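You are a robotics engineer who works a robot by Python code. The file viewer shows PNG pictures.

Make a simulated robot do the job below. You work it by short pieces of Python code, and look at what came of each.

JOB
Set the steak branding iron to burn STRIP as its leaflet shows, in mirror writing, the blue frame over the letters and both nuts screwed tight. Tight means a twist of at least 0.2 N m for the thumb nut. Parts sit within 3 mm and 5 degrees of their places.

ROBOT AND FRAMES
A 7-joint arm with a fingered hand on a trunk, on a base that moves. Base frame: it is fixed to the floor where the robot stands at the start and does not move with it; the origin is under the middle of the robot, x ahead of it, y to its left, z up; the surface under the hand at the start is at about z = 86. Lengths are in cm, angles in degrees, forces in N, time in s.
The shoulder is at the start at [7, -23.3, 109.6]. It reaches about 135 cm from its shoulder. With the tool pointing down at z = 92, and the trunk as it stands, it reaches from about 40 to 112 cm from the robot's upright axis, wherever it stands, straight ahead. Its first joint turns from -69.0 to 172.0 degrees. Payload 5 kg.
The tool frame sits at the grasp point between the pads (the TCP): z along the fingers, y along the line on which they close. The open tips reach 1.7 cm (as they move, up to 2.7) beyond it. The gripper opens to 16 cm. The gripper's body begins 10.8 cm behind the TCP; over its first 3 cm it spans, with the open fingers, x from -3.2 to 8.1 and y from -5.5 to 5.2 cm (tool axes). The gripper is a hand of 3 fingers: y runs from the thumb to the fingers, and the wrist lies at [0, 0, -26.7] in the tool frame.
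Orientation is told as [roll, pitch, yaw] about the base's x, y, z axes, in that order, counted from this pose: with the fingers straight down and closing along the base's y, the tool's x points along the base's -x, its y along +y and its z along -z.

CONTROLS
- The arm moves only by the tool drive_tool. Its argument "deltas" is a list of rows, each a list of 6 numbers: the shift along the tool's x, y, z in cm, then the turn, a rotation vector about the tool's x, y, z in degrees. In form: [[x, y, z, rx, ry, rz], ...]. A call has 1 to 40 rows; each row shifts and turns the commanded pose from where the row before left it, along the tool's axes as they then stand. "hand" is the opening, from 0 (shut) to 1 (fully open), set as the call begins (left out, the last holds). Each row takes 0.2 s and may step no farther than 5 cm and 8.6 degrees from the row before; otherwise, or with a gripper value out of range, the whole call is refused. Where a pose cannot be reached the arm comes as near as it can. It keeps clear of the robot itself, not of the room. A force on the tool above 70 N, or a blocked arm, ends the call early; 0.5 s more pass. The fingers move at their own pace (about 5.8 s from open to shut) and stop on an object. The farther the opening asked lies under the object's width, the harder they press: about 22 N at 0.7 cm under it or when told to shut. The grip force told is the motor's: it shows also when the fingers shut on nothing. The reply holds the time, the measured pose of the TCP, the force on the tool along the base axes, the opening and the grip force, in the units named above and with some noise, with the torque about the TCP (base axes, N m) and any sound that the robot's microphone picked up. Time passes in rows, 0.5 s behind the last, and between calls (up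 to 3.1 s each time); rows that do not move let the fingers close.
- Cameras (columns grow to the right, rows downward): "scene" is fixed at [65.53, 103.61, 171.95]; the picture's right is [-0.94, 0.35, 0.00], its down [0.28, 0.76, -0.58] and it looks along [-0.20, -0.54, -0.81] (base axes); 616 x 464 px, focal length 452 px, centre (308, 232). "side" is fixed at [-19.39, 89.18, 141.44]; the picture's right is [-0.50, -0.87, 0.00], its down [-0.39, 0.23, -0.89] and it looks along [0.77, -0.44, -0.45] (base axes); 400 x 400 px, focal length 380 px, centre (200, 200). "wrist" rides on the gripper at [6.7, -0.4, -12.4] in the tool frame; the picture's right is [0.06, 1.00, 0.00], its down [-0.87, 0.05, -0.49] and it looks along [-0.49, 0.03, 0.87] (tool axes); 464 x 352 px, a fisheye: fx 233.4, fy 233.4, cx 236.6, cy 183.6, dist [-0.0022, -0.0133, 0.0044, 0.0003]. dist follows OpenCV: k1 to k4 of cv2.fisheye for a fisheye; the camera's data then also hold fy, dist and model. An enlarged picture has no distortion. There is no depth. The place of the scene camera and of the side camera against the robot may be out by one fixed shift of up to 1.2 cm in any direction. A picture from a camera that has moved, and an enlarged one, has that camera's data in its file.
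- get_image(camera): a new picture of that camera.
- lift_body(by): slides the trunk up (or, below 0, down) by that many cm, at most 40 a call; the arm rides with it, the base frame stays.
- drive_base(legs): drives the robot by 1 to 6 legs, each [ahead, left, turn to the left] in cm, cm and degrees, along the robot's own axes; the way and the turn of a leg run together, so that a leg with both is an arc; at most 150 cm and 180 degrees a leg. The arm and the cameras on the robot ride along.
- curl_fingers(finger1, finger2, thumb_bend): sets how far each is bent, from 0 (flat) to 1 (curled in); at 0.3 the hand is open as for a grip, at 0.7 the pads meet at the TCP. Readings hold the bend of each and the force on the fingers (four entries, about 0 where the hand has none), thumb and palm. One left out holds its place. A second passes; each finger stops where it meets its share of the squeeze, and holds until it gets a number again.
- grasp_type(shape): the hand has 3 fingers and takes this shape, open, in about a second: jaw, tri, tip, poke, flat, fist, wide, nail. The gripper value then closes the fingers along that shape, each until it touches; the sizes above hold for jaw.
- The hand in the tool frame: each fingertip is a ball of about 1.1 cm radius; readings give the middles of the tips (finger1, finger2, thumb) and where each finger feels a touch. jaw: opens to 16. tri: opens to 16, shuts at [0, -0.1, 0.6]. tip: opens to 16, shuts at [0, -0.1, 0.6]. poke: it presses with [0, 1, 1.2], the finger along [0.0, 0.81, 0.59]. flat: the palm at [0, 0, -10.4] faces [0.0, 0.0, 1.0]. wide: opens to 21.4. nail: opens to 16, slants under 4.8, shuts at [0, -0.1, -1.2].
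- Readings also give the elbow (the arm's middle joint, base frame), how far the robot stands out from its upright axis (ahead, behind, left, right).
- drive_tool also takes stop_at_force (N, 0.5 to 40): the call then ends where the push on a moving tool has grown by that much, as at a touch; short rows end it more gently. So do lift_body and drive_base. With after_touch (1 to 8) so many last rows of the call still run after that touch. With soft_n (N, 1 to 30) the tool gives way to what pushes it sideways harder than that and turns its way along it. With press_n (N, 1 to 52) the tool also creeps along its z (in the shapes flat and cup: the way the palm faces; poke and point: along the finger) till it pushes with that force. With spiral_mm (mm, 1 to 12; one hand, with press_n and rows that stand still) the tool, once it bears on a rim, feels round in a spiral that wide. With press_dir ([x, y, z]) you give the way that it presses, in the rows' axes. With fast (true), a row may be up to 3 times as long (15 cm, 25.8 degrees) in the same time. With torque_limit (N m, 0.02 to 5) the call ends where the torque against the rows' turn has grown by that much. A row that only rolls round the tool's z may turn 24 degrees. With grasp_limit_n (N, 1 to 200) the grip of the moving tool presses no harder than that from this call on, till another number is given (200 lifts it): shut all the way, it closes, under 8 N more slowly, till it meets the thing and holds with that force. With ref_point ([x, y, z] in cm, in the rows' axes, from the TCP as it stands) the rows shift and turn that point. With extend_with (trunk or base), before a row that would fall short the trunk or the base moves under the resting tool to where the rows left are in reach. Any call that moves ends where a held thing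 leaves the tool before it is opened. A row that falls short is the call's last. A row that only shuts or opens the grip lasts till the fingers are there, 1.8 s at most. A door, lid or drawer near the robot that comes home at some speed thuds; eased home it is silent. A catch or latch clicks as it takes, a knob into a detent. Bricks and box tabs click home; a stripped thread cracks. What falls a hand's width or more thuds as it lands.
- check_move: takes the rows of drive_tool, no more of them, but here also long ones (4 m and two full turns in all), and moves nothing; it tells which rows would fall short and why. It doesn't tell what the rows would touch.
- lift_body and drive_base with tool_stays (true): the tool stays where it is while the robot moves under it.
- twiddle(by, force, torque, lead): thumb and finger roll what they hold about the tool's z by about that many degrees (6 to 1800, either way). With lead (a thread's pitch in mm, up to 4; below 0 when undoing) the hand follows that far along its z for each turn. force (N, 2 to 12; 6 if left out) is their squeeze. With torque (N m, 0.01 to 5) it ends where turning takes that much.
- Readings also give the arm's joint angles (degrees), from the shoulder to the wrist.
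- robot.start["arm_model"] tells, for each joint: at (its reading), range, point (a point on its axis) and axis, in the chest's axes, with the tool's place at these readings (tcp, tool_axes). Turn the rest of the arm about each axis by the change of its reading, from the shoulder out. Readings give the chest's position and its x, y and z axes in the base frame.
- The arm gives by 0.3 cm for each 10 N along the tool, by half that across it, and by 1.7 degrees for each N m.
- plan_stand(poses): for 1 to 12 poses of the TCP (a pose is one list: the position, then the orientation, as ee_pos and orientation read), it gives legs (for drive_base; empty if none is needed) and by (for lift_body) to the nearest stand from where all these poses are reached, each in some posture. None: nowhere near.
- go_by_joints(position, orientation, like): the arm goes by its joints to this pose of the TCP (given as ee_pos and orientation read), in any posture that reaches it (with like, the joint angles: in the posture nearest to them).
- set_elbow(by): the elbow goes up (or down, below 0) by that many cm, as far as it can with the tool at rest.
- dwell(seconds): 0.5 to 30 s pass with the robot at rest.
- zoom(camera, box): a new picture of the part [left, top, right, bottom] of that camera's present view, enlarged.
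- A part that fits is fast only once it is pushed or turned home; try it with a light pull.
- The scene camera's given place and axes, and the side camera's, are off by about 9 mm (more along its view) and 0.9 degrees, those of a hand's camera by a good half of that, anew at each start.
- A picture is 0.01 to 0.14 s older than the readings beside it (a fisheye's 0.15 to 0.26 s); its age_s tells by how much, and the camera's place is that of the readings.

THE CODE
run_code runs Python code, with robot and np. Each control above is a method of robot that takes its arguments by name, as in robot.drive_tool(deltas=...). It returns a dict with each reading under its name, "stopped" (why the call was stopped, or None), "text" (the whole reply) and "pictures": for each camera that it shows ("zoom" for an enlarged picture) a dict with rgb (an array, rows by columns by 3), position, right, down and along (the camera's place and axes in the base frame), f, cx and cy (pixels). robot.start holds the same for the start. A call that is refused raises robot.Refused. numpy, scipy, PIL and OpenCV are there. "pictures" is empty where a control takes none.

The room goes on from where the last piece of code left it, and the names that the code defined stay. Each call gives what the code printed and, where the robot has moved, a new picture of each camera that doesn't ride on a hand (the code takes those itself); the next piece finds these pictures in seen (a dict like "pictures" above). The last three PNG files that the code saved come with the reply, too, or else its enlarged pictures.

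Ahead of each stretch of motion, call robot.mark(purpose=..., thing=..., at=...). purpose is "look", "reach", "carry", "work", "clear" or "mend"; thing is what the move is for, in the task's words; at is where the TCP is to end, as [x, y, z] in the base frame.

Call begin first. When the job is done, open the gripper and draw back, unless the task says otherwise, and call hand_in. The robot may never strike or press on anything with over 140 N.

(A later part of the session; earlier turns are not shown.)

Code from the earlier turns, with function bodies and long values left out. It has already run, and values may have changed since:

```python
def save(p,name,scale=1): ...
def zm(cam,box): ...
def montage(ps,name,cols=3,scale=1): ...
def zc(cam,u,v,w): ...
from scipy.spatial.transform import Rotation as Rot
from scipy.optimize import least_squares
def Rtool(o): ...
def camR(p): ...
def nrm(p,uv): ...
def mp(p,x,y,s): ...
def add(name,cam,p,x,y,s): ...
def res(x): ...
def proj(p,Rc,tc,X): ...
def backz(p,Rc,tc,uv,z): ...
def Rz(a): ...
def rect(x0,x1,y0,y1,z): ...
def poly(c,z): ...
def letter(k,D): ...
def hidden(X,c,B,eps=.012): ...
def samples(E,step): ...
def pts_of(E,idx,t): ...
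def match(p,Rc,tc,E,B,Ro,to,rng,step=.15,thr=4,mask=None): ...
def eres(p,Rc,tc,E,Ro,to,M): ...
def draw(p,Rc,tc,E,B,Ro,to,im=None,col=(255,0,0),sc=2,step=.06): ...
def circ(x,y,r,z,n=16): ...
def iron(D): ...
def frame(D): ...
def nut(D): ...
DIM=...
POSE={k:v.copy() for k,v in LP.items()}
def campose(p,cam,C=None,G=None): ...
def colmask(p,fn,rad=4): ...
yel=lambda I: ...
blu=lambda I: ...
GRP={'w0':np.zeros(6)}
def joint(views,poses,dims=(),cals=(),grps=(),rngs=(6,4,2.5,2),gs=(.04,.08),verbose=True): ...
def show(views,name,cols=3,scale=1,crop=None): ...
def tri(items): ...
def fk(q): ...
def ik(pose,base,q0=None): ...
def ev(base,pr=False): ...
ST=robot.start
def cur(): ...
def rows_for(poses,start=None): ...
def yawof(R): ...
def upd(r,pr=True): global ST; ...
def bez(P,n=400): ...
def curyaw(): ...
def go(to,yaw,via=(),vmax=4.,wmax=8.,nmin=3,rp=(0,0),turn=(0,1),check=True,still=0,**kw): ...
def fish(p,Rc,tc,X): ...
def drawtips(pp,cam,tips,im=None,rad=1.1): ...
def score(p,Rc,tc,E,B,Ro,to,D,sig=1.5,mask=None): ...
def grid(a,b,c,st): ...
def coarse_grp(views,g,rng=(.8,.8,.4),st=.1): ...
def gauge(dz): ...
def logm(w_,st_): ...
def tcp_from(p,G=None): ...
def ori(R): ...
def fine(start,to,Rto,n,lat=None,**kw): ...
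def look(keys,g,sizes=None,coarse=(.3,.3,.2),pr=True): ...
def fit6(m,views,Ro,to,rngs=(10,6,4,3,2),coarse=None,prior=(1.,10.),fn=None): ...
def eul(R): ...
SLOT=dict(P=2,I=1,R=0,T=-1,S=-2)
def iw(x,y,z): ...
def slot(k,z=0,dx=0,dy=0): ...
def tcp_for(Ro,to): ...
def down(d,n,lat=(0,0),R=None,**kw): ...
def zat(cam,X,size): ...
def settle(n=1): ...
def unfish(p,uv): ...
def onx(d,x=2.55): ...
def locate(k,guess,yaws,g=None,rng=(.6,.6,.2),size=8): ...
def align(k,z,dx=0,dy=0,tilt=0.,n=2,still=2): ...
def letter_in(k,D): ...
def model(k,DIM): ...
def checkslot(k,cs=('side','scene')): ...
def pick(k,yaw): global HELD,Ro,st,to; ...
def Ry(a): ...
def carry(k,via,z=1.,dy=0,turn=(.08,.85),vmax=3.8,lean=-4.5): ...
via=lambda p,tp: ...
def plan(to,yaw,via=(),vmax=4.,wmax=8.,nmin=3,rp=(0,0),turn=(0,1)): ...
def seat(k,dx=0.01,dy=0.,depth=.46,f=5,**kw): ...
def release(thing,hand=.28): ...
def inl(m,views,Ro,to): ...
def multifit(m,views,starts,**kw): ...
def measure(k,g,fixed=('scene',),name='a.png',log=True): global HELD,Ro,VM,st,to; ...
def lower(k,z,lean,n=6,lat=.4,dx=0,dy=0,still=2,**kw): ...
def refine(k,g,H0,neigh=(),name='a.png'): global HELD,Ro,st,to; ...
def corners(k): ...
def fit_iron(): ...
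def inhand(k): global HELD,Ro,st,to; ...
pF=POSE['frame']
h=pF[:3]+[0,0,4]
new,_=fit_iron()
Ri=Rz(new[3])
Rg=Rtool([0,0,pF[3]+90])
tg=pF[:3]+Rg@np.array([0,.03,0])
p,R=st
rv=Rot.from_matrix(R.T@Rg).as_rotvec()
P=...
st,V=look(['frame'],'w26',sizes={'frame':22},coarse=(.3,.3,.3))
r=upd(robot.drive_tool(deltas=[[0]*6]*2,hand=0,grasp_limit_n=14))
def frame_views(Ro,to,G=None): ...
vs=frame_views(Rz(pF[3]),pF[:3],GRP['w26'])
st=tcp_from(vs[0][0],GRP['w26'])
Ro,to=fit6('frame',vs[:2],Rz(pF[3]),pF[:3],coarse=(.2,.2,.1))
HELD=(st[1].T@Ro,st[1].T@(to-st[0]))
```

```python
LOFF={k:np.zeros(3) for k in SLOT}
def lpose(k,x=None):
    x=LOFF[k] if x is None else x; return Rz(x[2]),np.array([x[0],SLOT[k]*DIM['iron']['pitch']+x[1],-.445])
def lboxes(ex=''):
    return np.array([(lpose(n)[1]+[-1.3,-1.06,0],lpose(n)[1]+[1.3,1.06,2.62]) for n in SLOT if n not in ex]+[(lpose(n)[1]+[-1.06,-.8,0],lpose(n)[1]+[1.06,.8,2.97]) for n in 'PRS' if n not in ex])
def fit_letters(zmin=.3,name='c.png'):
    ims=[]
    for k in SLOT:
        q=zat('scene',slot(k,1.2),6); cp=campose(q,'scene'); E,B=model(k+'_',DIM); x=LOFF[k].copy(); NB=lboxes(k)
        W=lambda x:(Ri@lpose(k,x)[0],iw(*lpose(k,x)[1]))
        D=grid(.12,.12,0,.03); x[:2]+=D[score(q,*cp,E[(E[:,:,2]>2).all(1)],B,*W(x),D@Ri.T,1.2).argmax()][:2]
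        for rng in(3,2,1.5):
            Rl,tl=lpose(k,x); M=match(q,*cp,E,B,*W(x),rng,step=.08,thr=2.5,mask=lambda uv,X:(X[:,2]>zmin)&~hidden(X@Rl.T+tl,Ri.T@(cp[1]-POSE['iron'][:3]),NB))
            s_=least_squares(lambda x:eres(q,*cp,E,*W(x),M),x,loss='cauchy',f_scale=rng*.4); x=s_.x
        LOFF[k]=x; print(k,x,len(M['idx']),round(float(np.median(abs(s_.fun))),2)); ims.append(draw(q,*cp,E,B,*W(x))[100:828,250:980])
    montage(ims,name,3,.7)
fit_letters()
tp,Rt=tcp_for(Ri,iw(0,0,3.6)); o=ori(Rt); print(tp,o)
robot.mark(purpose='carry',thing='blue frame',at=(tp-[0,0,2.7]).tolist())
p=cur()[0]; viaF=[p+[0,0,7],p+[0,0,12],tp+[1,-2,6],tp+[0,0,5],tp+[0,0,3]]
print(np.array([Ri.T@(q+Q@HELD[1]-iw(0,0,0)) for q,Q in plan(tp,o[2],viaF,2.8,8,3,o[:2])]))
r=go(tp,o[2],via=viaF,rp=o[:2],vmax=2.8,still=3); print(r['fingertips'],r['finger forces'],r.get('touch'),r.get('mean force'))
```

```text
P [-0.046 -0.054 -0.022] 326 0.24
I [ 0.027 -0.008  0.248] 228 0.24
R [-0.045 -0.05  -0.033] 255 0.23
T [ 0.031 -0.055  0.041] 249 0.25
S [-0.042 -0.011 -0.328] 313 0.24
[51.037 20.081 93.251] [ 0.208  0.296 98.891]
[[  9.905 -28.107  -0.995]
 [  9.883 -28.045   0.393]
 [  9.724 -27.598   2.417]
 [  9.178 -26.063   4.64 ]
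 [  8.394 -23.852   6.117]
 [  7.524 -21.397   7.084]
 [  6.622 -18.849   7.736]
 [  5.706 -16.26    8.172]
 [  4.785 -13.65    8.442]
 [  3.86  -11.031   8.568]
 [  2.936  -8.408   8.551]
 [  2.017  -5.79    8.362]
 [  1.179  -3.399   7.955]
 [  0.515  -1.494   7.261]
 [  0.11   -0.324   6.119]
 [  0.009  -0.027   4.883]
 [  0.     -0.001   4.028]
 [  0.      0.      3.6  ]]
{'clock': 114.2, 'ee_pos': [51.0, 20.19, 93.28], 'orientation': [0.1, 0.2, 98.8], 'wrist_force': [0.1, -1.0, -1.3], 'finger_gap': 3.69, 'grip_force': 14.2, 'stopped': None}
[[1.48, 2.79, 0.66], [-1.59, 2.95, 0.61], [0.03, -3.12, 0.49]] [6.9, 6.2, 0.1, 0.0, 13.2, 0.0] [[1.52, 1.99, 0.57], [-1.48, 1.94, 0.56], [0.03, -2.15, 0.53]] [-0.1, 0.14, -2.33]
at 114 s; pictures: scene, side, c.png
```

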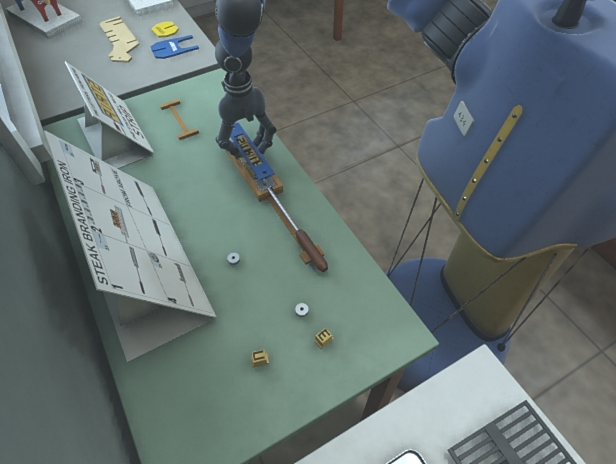

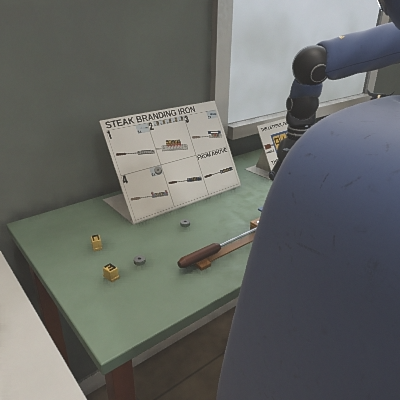

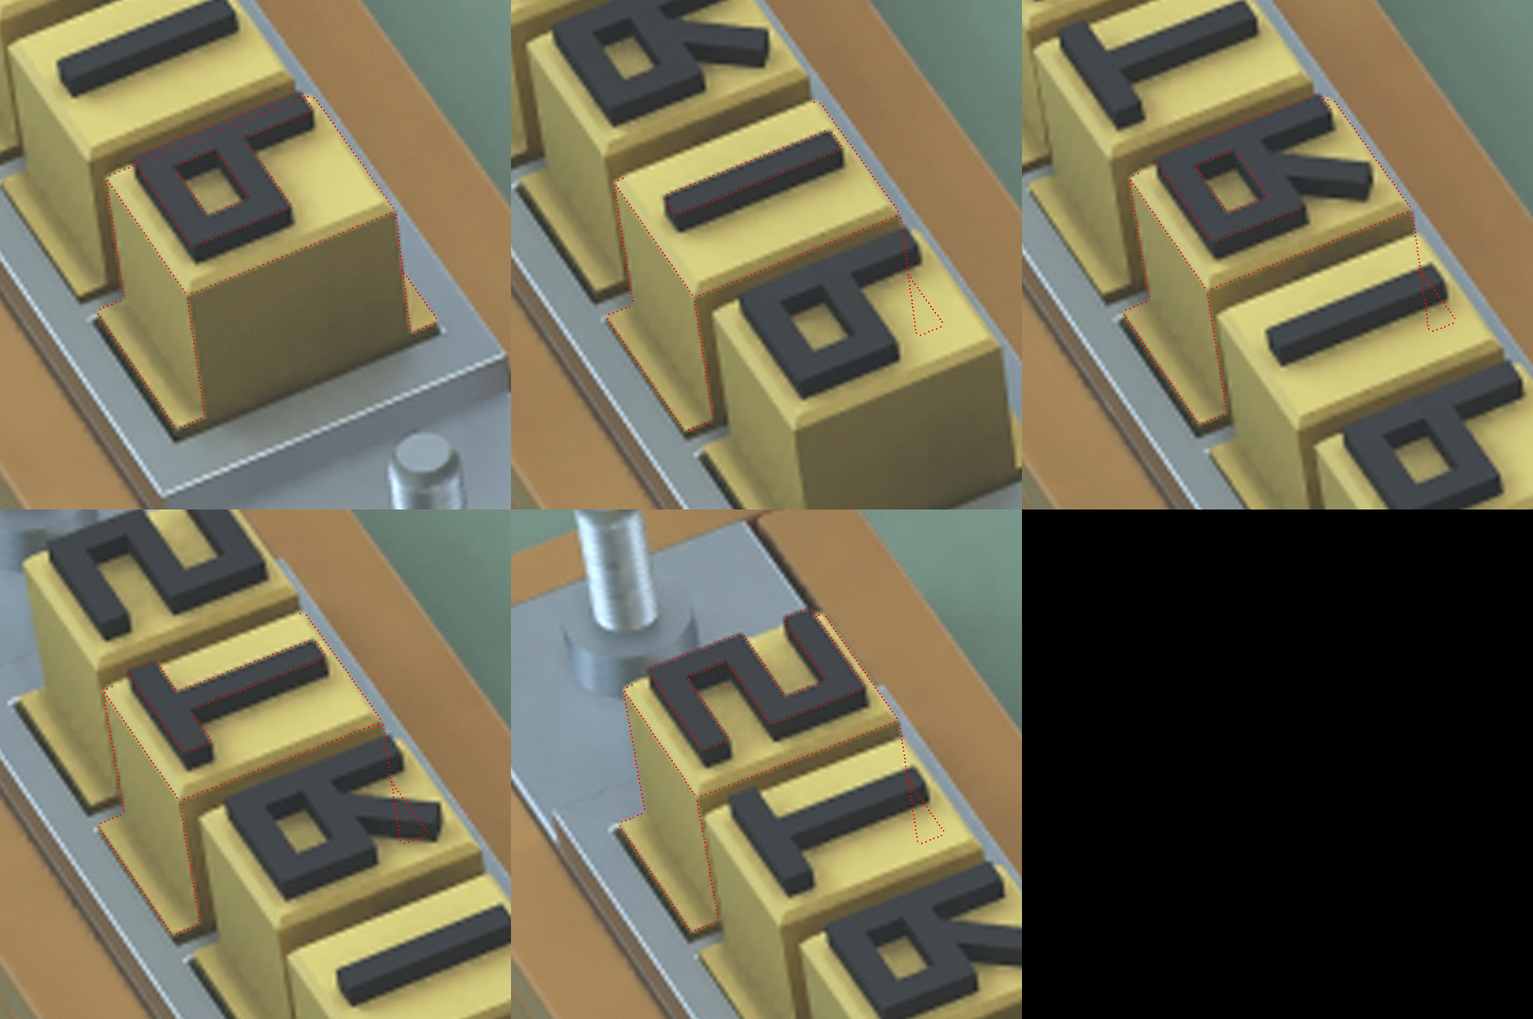

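```python
_model2=model
def tops():
    Es=[]
    for k in SLOT:
        E=letter(k,DIM['L'])[0]; E=E[(E[:,:,2]>2).all(1)]; R,t=lpose(k); Es.append(E@R.T+t)
    return np.concatenate(Es),lboxes()[:5]-[[0,0,0],[0,0,.09]]
def model(k,DIM): return tops() if k=='tops' else _model2(k,DIM)
def mframe(g,name='a.png'):
    global st,Ro,to,HELD
    GRP[g]=np.zeros(6); V=[('iron','tops','wrist',zat('wrist',iw(0,y,2.2),8),g) for y in(-3.5,3)]; logm(V[0][3],ST)
    coarse_grp(V,g,(.3,.3,.3)); joint(V,[],[],[],[g],rngs=(5,3,2,1.5),gs=(.15,.1))
    st=tcp_from(V[0][3],GRP[g]); Ro,to=st[1]@HELD[0],st[0]+st[1]@HELD[1]
    vs=frame_views(Ro,to,GRP[g]); R1,t1=Ro,to
    for nm,vv in(('wrist',vs[:2]),('scene',vs[2:]),('both',vs)):
        Ro,to=multifit('frame',vv,[(R1@Rz(a),t1) for a in((-1.5,0,1.5) if nm=='wrist' else (0,))],prior=(.3,2.),rngs=(10,6,4,3,2) if nm=='wrist' else (5,3,2))
        if nm=='wrist': R1,t1=Ro,to
        print(nm,Ri.T@(to-iw(0,0,0)),eul(Ri.T@Ro),'holes',[Ri.T@(to+Ro@[0,s*9.387,-.466]-iw(0,s*9.387,0)) for s in(1,-1)])
    HELD=(st[1].T@Ro,st[1].T@(to-st[0])); print('held',HELD[1])
    ims=[draw(*v,*tops(),Ri,iw(0,0,0),draw(*v,*model('frame',DIM),Ro,to),(0,255,0),step=.12)[:,-1080:][:,:928] for v in vs]
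    montage(ims,name,2,.75)
mframe('w27')
```

```text
[('iron', 'wrist', 309, 0.26), ('iron', 'wrist', 306, 0.25)]
w27 [-0.172 -0.007  0.026 -0.017  0.022  0.032]
  scores [816, 816, 816]
wrist [-0.01   0.128  3.606] [ 0.062 -0.139 -0.141] holes [array([0.014, 0.128, 3.15 ]), array([-0.032,  0.128,  3.13 ])]
  scores [1117]
scene [-0.015  0.115  3.627] [-0.145 -0.326 -0.087] holes [array([0.002, 0.113, 3.138]), array([-0.027,  0.113,  3.185])]
  scores [1890]
both [-0.012  0.128  3.636] [-0.104 -0.36  -0.117] holes [array([0.01 , 0.127, 3.153]), array([-0.028,  0.127,  3.187])]
held [ 0.03  -0.047  0.343]
at 114 s; pictures: a.png
```

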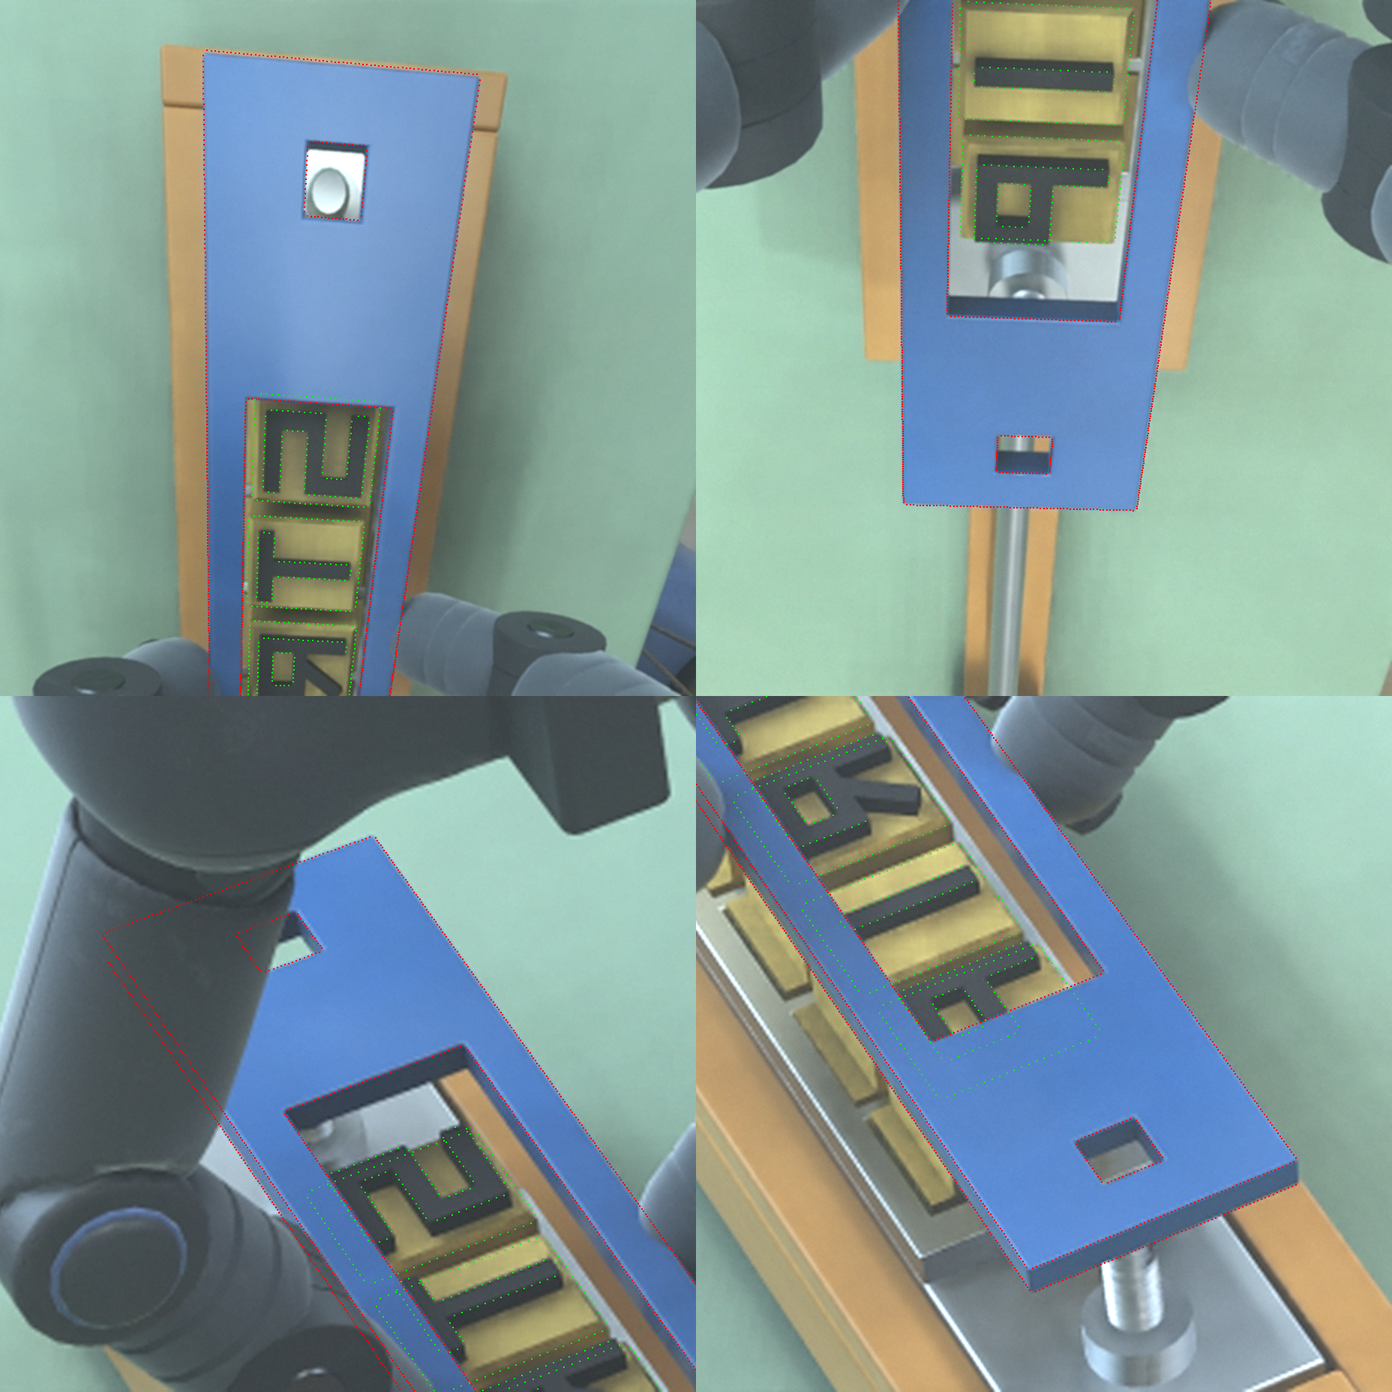

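```python
def fmove(zs,bs,dx=-.008,dy=-.015,still=3,**kw):
    dyaw=-eul(Ri.T@Ro)[2]; o=Ri.T@(to-iw(0,0,0))
    P=[tcp_for(Rz(dyaw*b)@Ro,iw(o[0]+(dx-o[0])*b,o[1]+(dy-o[1])*b,z)) for z,b in zip(zs,bs)]
    r=upd(robot.drive_tool(deltas=rows_for(P,st)+[[0]*6]*still,**kw)); print(r['finger forces'],r.get('touch'),r.get('mean force'),r['wrist_torque'])
fmove([3.35,3.05,2.88],[.6,1,1],stop_at_force=4); mframe('w28')
```

```text
{'clock': 115.6, 'ee_pos': [50.99, 19.96, 92.51], 'orientation': [0.1, 0.2, 98.8], 'wrist_force': [0.9, 0.6, -2.6], 'finger_gap': 3.69, 'grip_force': 13.8, 'stopped': None}
[7.0, 6.1, 0.1, 0.0, 13.2, 0.1] [[1.55, 1.97, 0.56], [-1.44, 2.01, 0.68], [-0.03, -2.15, 0.46]] [-0.09, 0.05, -2.23] [0.01, 0.01, 0.04]
[('iron', 'wrist', 323, 0.29), ('iron', 'wrist', 293, 0.26)]
w28 [-0.046  0.164  0.044 -0.016  0.001 -0.014]
  scores [824, 823, 822]
wrist [-0.062  0.029  2.812] [ 0.032 -0.132 -0.156] holes [array([-0.035,  0.029,  2.351]), array([-0.087,  0.029,  2.341])]
  scores [1113]
scene [-0.059 -0.01   2.796] [-0.148 -0.133 -0.212] holes [array([-0.023, -0.011,  2.306]), array([-0.093, -0.011,  2.354])]
  scores [1800]
both [-0.054  0.027  2.819] [-0.055 -0.044 -0.213] holes [array([-0.019,  0.026,  2.344]), array([-0.088,  0.027,  2.361])]
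held [ 0.034 -0.055  0.36 ]
at 116 s; pictures: scene, side, a.png
```

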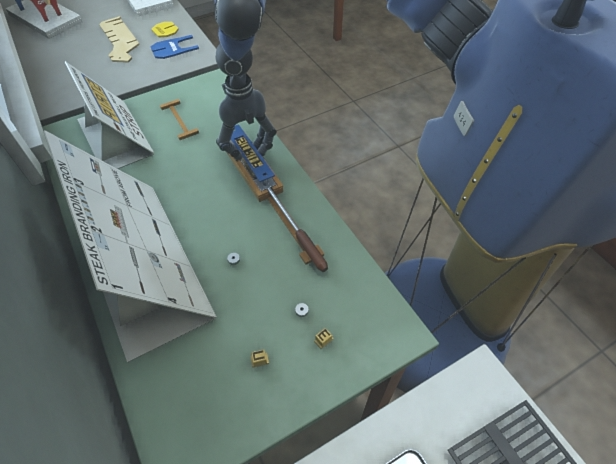

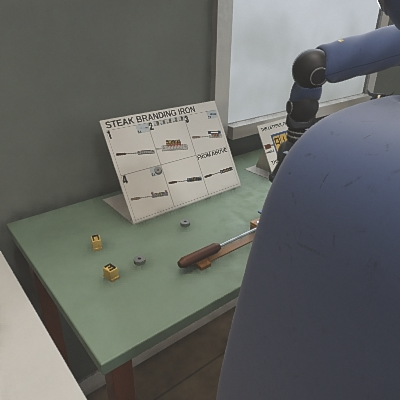

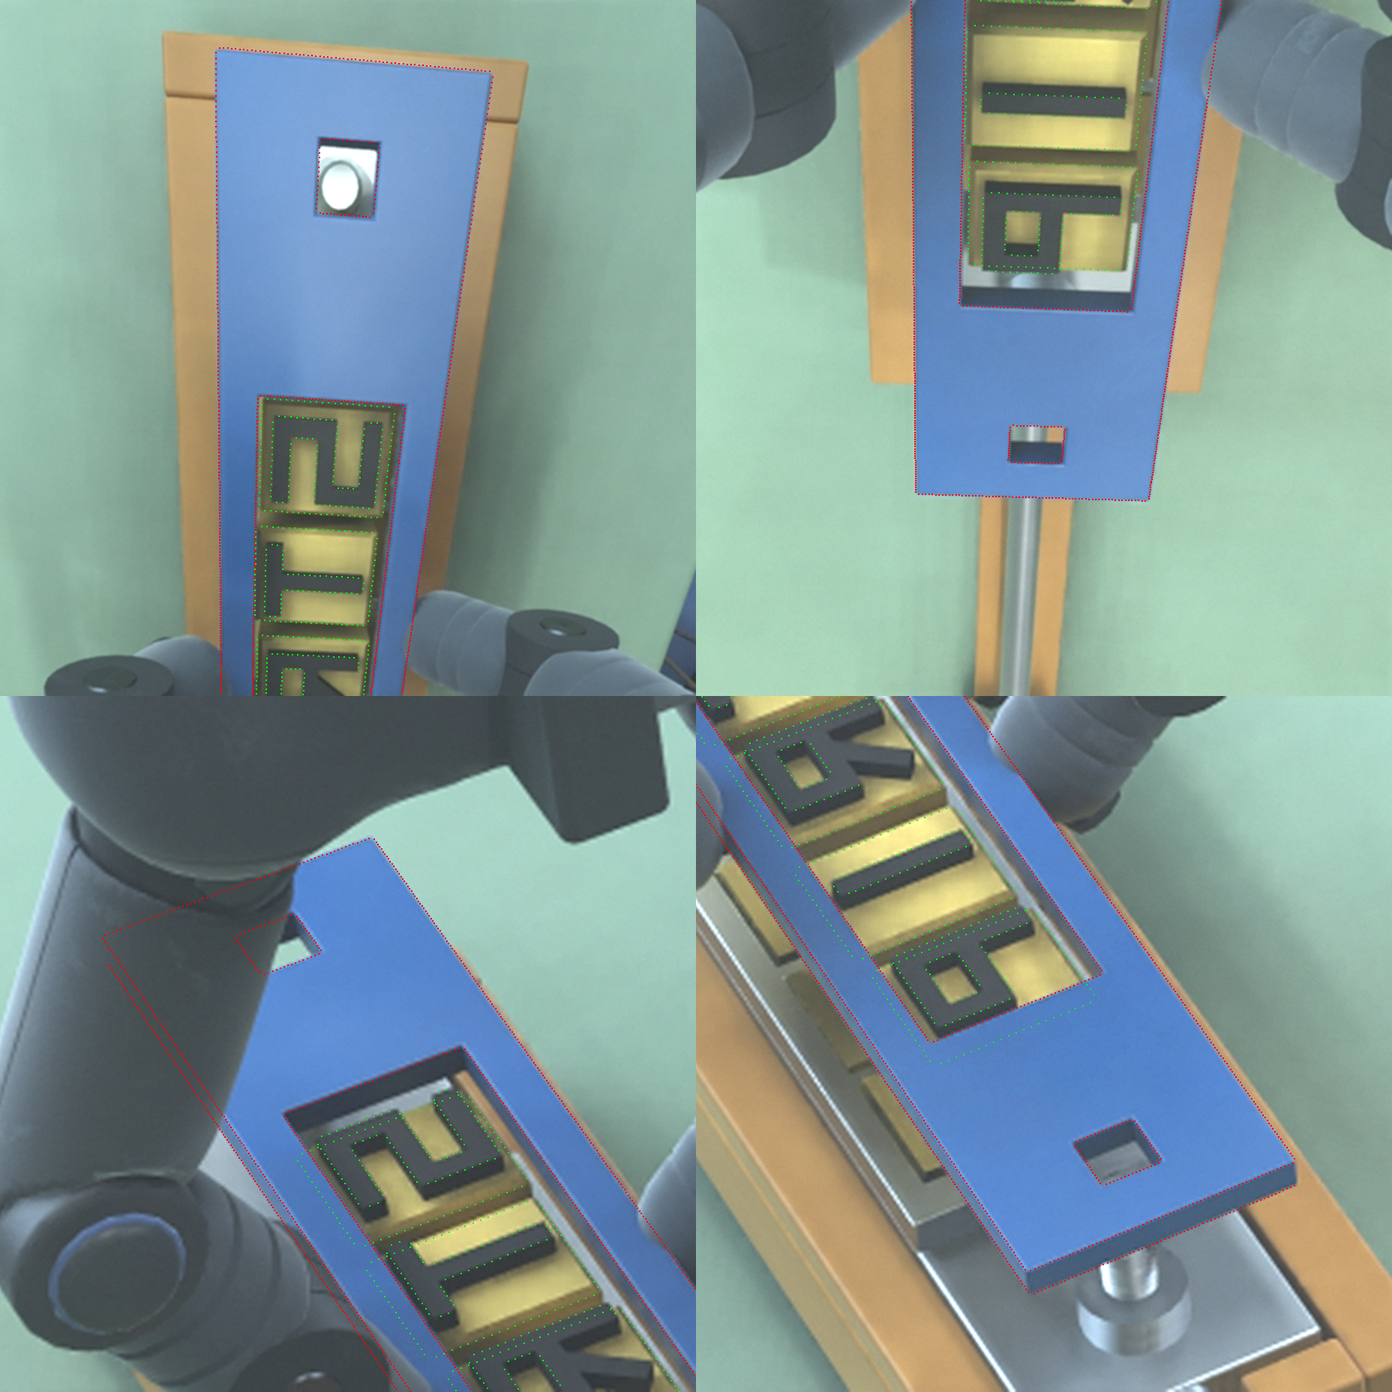

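```python
zs=[2.8,2.74,2.6,2.45,2.3,2.1,1.85,1.6,1.35,1.15,.95,.78,.62]
fmove(zs,[1]*len(zs),dx=0,still=0,stop_at_force=5); mframe('w29')
```

```text
{'clock': 118.8, 'ee_pos': [51.2, 20.09, 90.66], 'orientation': [0.2, 0.2, 98.8], 'wrist_force': [-1.5, 0.5, -1.5], 'finger_gap': 3.69, 'grip_force': 13.7, 'stopped': "stopped in row 13: the force on the tool changed by as much as was asked; the commanded pose now lies on the row's line, as far along as the tool got"}
[7.6, 6.9, 0.0, 0.1, 12.9, 0.0] [[1.48, 2.06, 0.62], [-1.59, 2.12, 0.65], [-0.06, -2.14, 0.49]] None [-0.05, 0.02, 0.01]
[('iron', 'wrist', 343, 0.29), ('iron', 'wrist', 303, 0.43)]
w29 [-0.046  0.102 -0.028 -0.003  0.002  0.097]
  scores [717, 716, 715]
wrist [ 0.023 -0.076  0.906] [ 0.193  0.036 -0.094] holes [array([ 0.038, -0.074,  0.472]), array([ 0.007, -0.074,  0.408])]
  scores [914]
scene [-0.008 -0.183  0.813] [-0.064  0.106 -0.185] holes [array([ 0.022, -0.183,  0.336]), array([-0.039, -0.183,  0.357])]
  scores [1525]
both [ 0.025 -0.071  0.911] [ 0.1    0.066 -0.18 ] holes [array([ 0.054, -0.07 ,  0.462]), array([-0.005, -0.07 ,  0.429])]
held [ 0.043 -0.037  0.374]
at 119 s; pictures: scene, side, a.png
```

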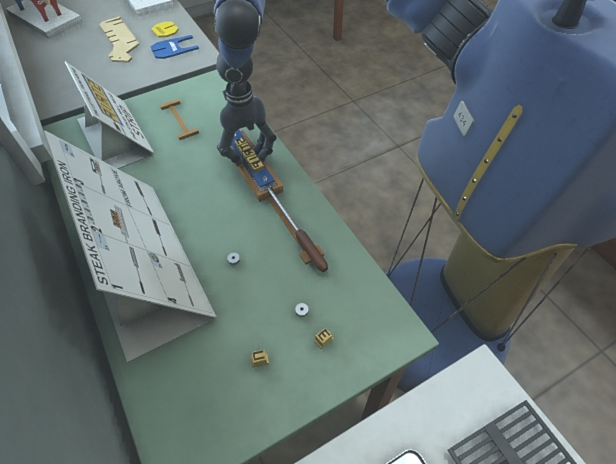

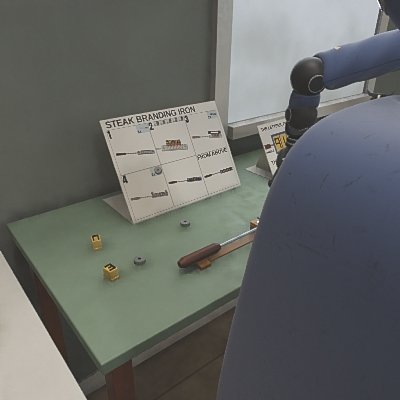

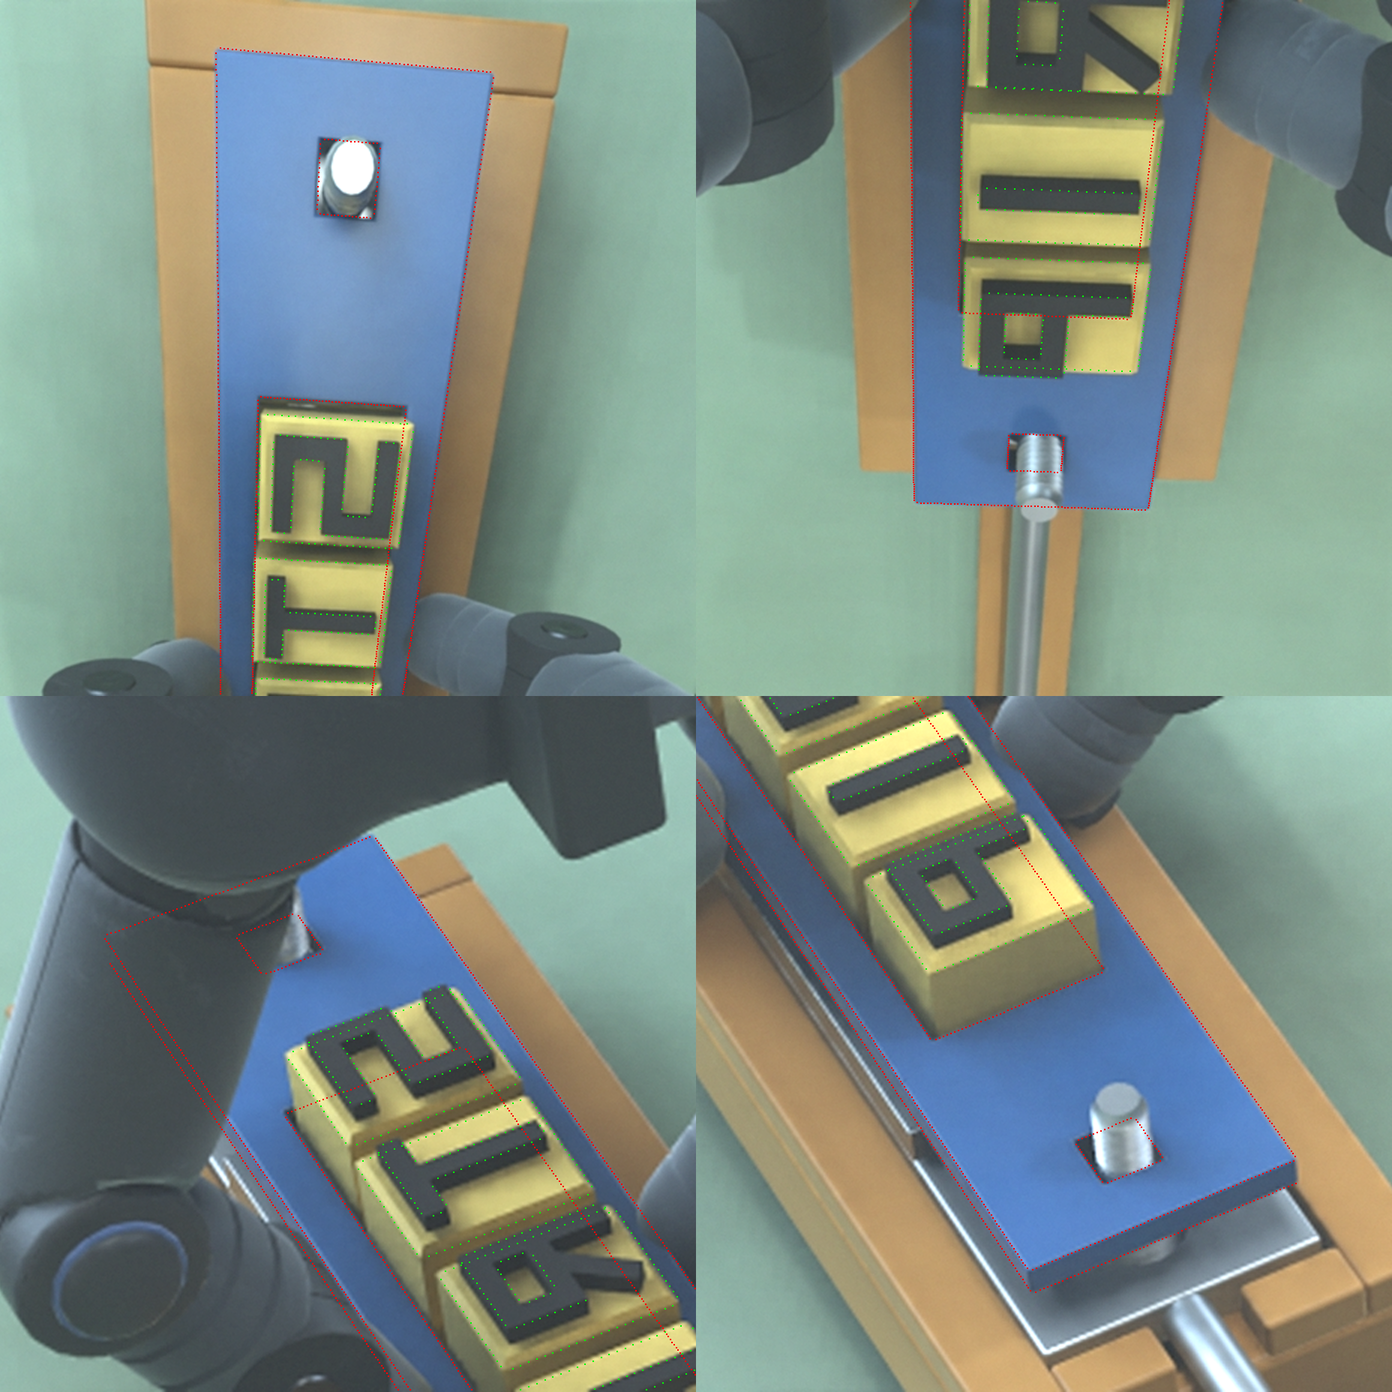

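```python
release('blue frame',5.4/16); settle(1)
vs=frame_views(Ri,iw(0,0,.6),GRP['w29']); a=fit6('frame',vs[2:],Ri,iw(0,-.03,.6),rngs=(5,3,2),prior=(.3,2)); print(Ri.T@(a[1]-iw(0,0,0)),eul(Ri.T@a[0]))
HELD=(HELD[0],HELD[1]+[0,0,.3]); mframe('w30')
```

```text
{'clock': 120.0, 'ee_pos': [51.24, 20.14, 90.59], 'orientation': [0.2, 0.2, 98.8], 'wrist_force': [0.2, -0.2, -0.5], 'finger_gap': 5.39, 'grip_force': 0.0, 'stopped': None}
{'clock': 120.3, 'ee_pos': [51.22, 20.14, 90.6], 'orientation': [0.1, 0.2, 98.8], 'wrist_force': [0.1, 0.4, 0.3], 'finger_gap': 5.38, 'grip_force': 0.1, 'stopped': None}
  fit frame [(202, 0.39), (338, 0.19)]
[ 0.014 -0.101  0.568] [ 0.046  0.037 -0.139]
[('iron', 'wrist', 350, 0.27), ('iron', 'wrist', 301, 0.32)]
w30 [-0.041  0.112 -0.031 -0.017  0.     0.08 ]
  scores [684, 683, 683]
wrist [ 0.019 -0.062  0.577] [ 0.193  0.108 -0.12 ] holes [array([ 0.037, -0.06 ,  0.143]), array([-0.002, -0.06 ,  0.08 ])]
  scores [915]
scene [ 0.015 -0.105  0.551] [-0.017  0.093 -0.177] holes [array([ 0.043, -0.105,  0.083]), array([-0.015, -0.105,  0.088])]
  scores [1515]
both [ 0.023 -0.059  0.582] [ 0.101  0.125 -0.18 ] holes [array([ 0.052, -0.058,  0.132]), array([-0.007, -0.058,  0.099])]
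held [ 0.051 -0.059  0.651]
at 120 s; pictures: scene, side, a.png
```

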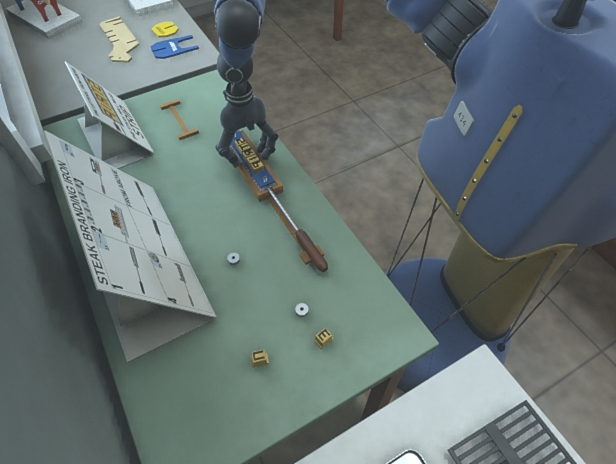

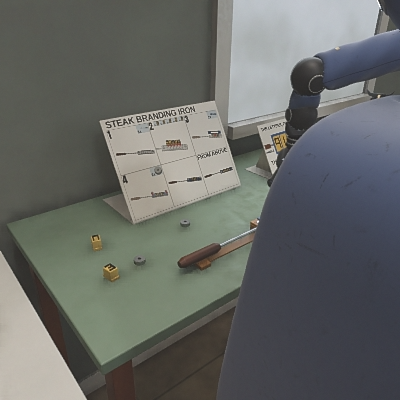

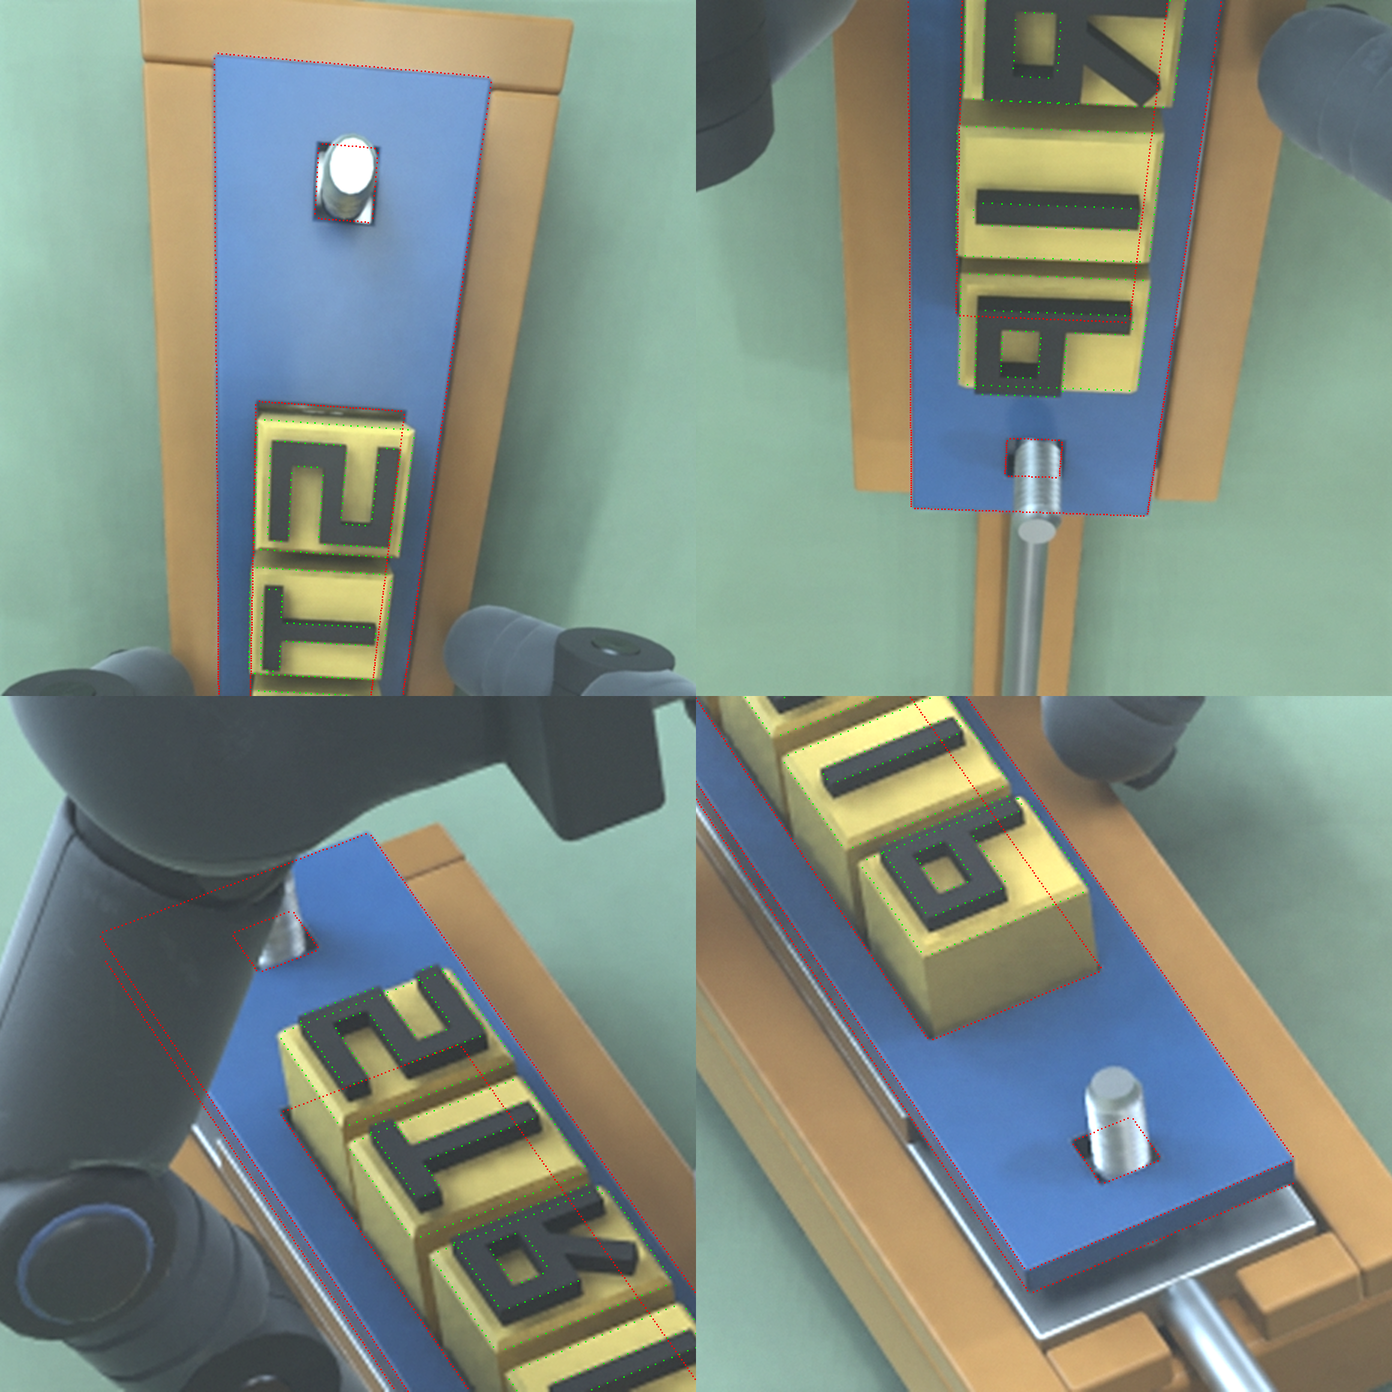

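```python
YN=POSE['iron'][3]+90; RN=Rtool([0,0,YN])
def to_nut(k,via):
    global st
    pN=POSE[k]; g_=pN[:3]+RN@np.array([0,-.2,-.55]); robot.mark(purpose='reach',thing='thumb nut',at=g_.tolist())
    p=cur()[0]; h=g_+[0,0,3.2]
    r=go(h,YN,via=via(p,h),vmax=3.4,still=3); print(r['joint angles'])
    st,V=look([k],'w'+k,sizes={k:6},coarse=(.6,.6,.3)); print('nut in tool',st[1].T@(pN[:3]-st[0])); show(V,'a.png',1,.7)
to_nut('n1',lambda p,h:[p+[0,0,8],p+[0,1,11],h+[-2,-3,6],h+[0,0,3]])
```

```text
{'clock': 124.2, 'ee_pos': [63.11, 46.85, 90.94], 'orientation': [0.1, 0.2, 99.4], 'wrist_force': [-0.1, -0.4, 0.4], 'finger_gap': 5.38, 'grip_force': 0.3, 'stopped': None}
[118.5, 23.5, -118.8, 113.7, -64.9, 17.1, -12.1]
[('n1', 'wrist', 56, 0.21)]
wn1 [-0.023  0.102  0.01   0.007  0.002  0.   ]
tcp by sight [62.835 47.033 90.896] [ 0.058  0.262 99.197] mount [  6.527  -0.142 -12.398]
nut in tool [ 0.011 -0.179  3.553]
at 124 s; pictures: scene, side, a.png
```

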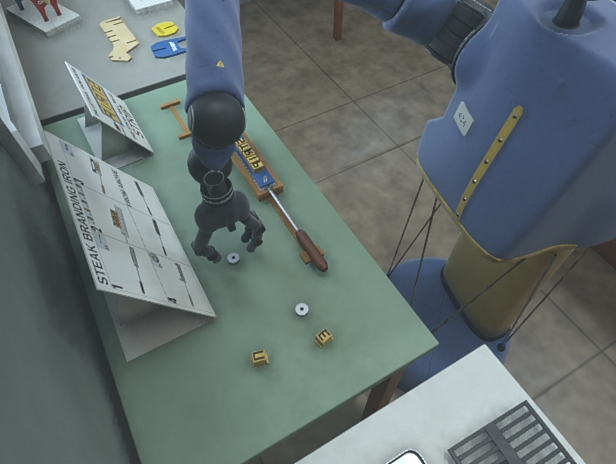

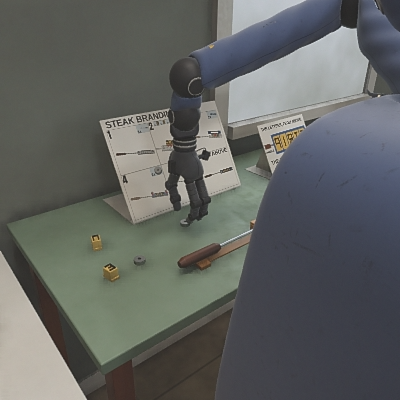

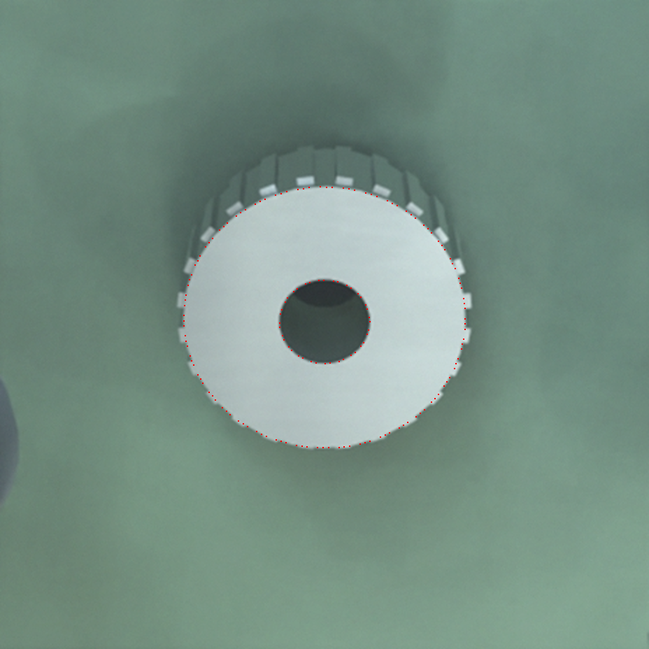

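```python
def down_nut(k):
    global st
    pN=POSE[k]; tg=pN[:3]+RN@np.array([0,-.2,0]); tg[2]=pN[2]+.3; p,R=st; rv=Rot.from_matrix(R.T@RN).as_rotvec()
    P=[(p+(tg-p)*[b,b,a],R@Rot.from_rotvec(rv*b).as_matrix()) for a,b in zip([.12,.27,.42,.57,.72,.83,.9,.95,1],[.3,.6,.9,1,1,1,1,1,1])]
    r=upd(robot.drive_tool(deltas=rows_for(P,st)+[[0]*6]*2,stop_at_force=5,hand=3.2/16)); print(r['finger forces'],r['fingertips'],r.get('touch'),r.get('mean force'))
    st,V=look([k],'wd'+k,sizes={k:7},coarse=(.3,.3,.3)); print('nut in tool',st[1].T@(pN[:3]-st[0]))
    montage([zat('scene',pN[:3],9),zat('side',pN[:3],9),V[0][3]],'a.png',3,1)
down_nut('n1')
```

```text
{'clock': 126.8, 'ee_pos': [63.32, 47.03, 87.83], 'orientation': [0.2, 0.2, 99.4], 'wrist_force': [-1.7, -0.5, 1.5], 'finger_gap': 3.22, 'grip_force': 0.0, 'stopped': "stopped in row 10: the force on the tool changed by as much as was asked; the commanded pose now lies on the row's line, as far along as the tool got"}
[0.1, 1.1, 0.0, 0.1, 0.4, 0.1] [[1.58, 2.61, 0.65], [-1.49, 2.53, 0.55], [-0.01, -2.89, 0.55]] [None, [-1.78, 2.5, 1.88], [-0.57, -3.19, 1.89]] None
[('n1', 'wrist', 59, 0.2)]
wdn1 [-0.106  0.08   0.059  0.007  0.007  0.003]
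tcp by sight [63.218 47.125 87.887] [ 0.116  0.161 99.366] mount [  6.653  -0.393 -12.438]
nut in tool [0.055 0.216 0.545]
at 127 s; pictures: scene, side, a.png
```

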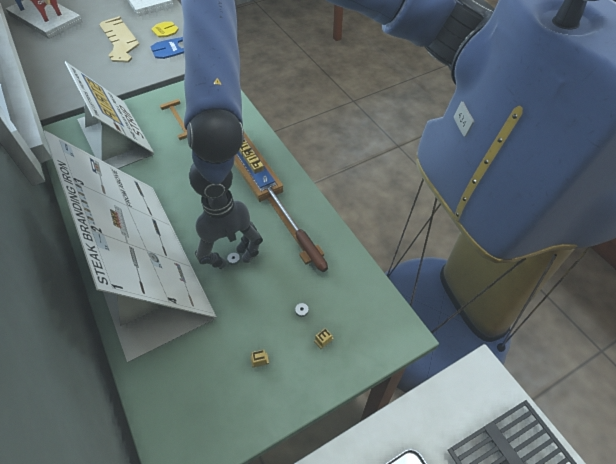

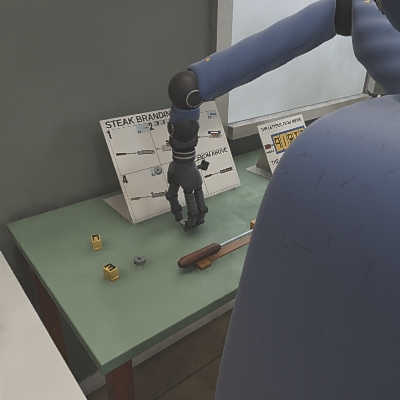

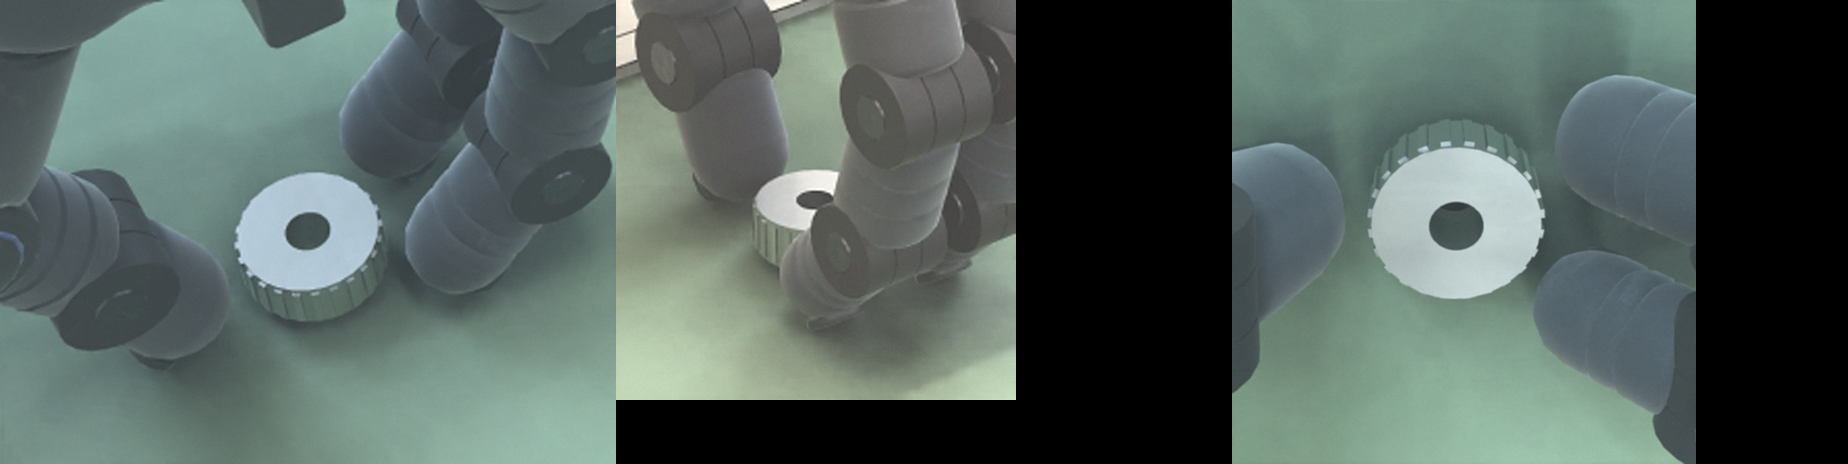

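```python
r=upd(robot.drive_tool(deltas=[[0]*6]*3,hand=0,grasp_limit_n=9)); print(r['fingertips'],r['finger forces'],r.get('touch'),r.get('mean force'))
def nut2(D):
    E=circ(0,0,D['r'],0,60)+circ(0,0,D['ri'],0,24)
    return np.array(E,float),np.zeros((0,2,3))
def nutfit(vs,Ro,to,tilt=3.):
    E,B=nut2(DIM['nut']); D=grid(.3,.3,.3,.05 if len(vs)==1 else .075); S=sum(score(*v,E,B,Ro,to,D,2.) for v in vs)
    return fit6('n1',vs,Ro,to+D[S.argmax()],rngs=(5,3,2),prior=(1.,tilt))
q=zat('wrist',POSE['n1'][:3],6); v=(q,*campose(q,'wrist',G=GRP['wdn1'])); st=tcp_from(q,GRP['wdn1']); q2=zat('scene',POSE['n1'][:3],7); v2=(q2,*campose(q2,'scene'))
Ro,to=nutfit([v,v2],Ri,POSE['n1'][:3]); HELD=(st[1].T@Ro,st[1].T@(to-st[0])); print(to-POSE['n1'][:3],eul(Ri.T@Ro),HELD[1])
montage([draw(*x,*nut2(DIM['nut']),Ro,to)[:,-1080:][:,:928] for x in(v,v2)],'a.png',2,.7)
```

```text
{'clock': 128.6, 'ee_pos': [63.23, 47.11, 87.86], 'orientation': [0.1, 0.2, 99.4], 'wrist_force': [0.2, 0.7, 2.0], 'finger_gap': 1.6, 'grip_force': 6.7, 'stopped': None}
[[1.47, 1.74, 0.58], [-1.52, 1.71, 0.56], [0.02, -2.13, 0.55]] [3.2, 3.0, 0.0, 0.0, 6.3, 0.0] [[0.92, 1.18, 0.59], [-1.04, 1.19, 0.67], [-0.2, -1.13, 0.66]] [0.09, 0.1, 1.33]
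  fit n1 [(70, 0.45), (73, 0.64)]
[-0.043 -0.005  0.018] [-0.191 -1.603 -0.895] [0.019 0.267 0.493]
at 129 s; pictures: scene, side, a.png
```

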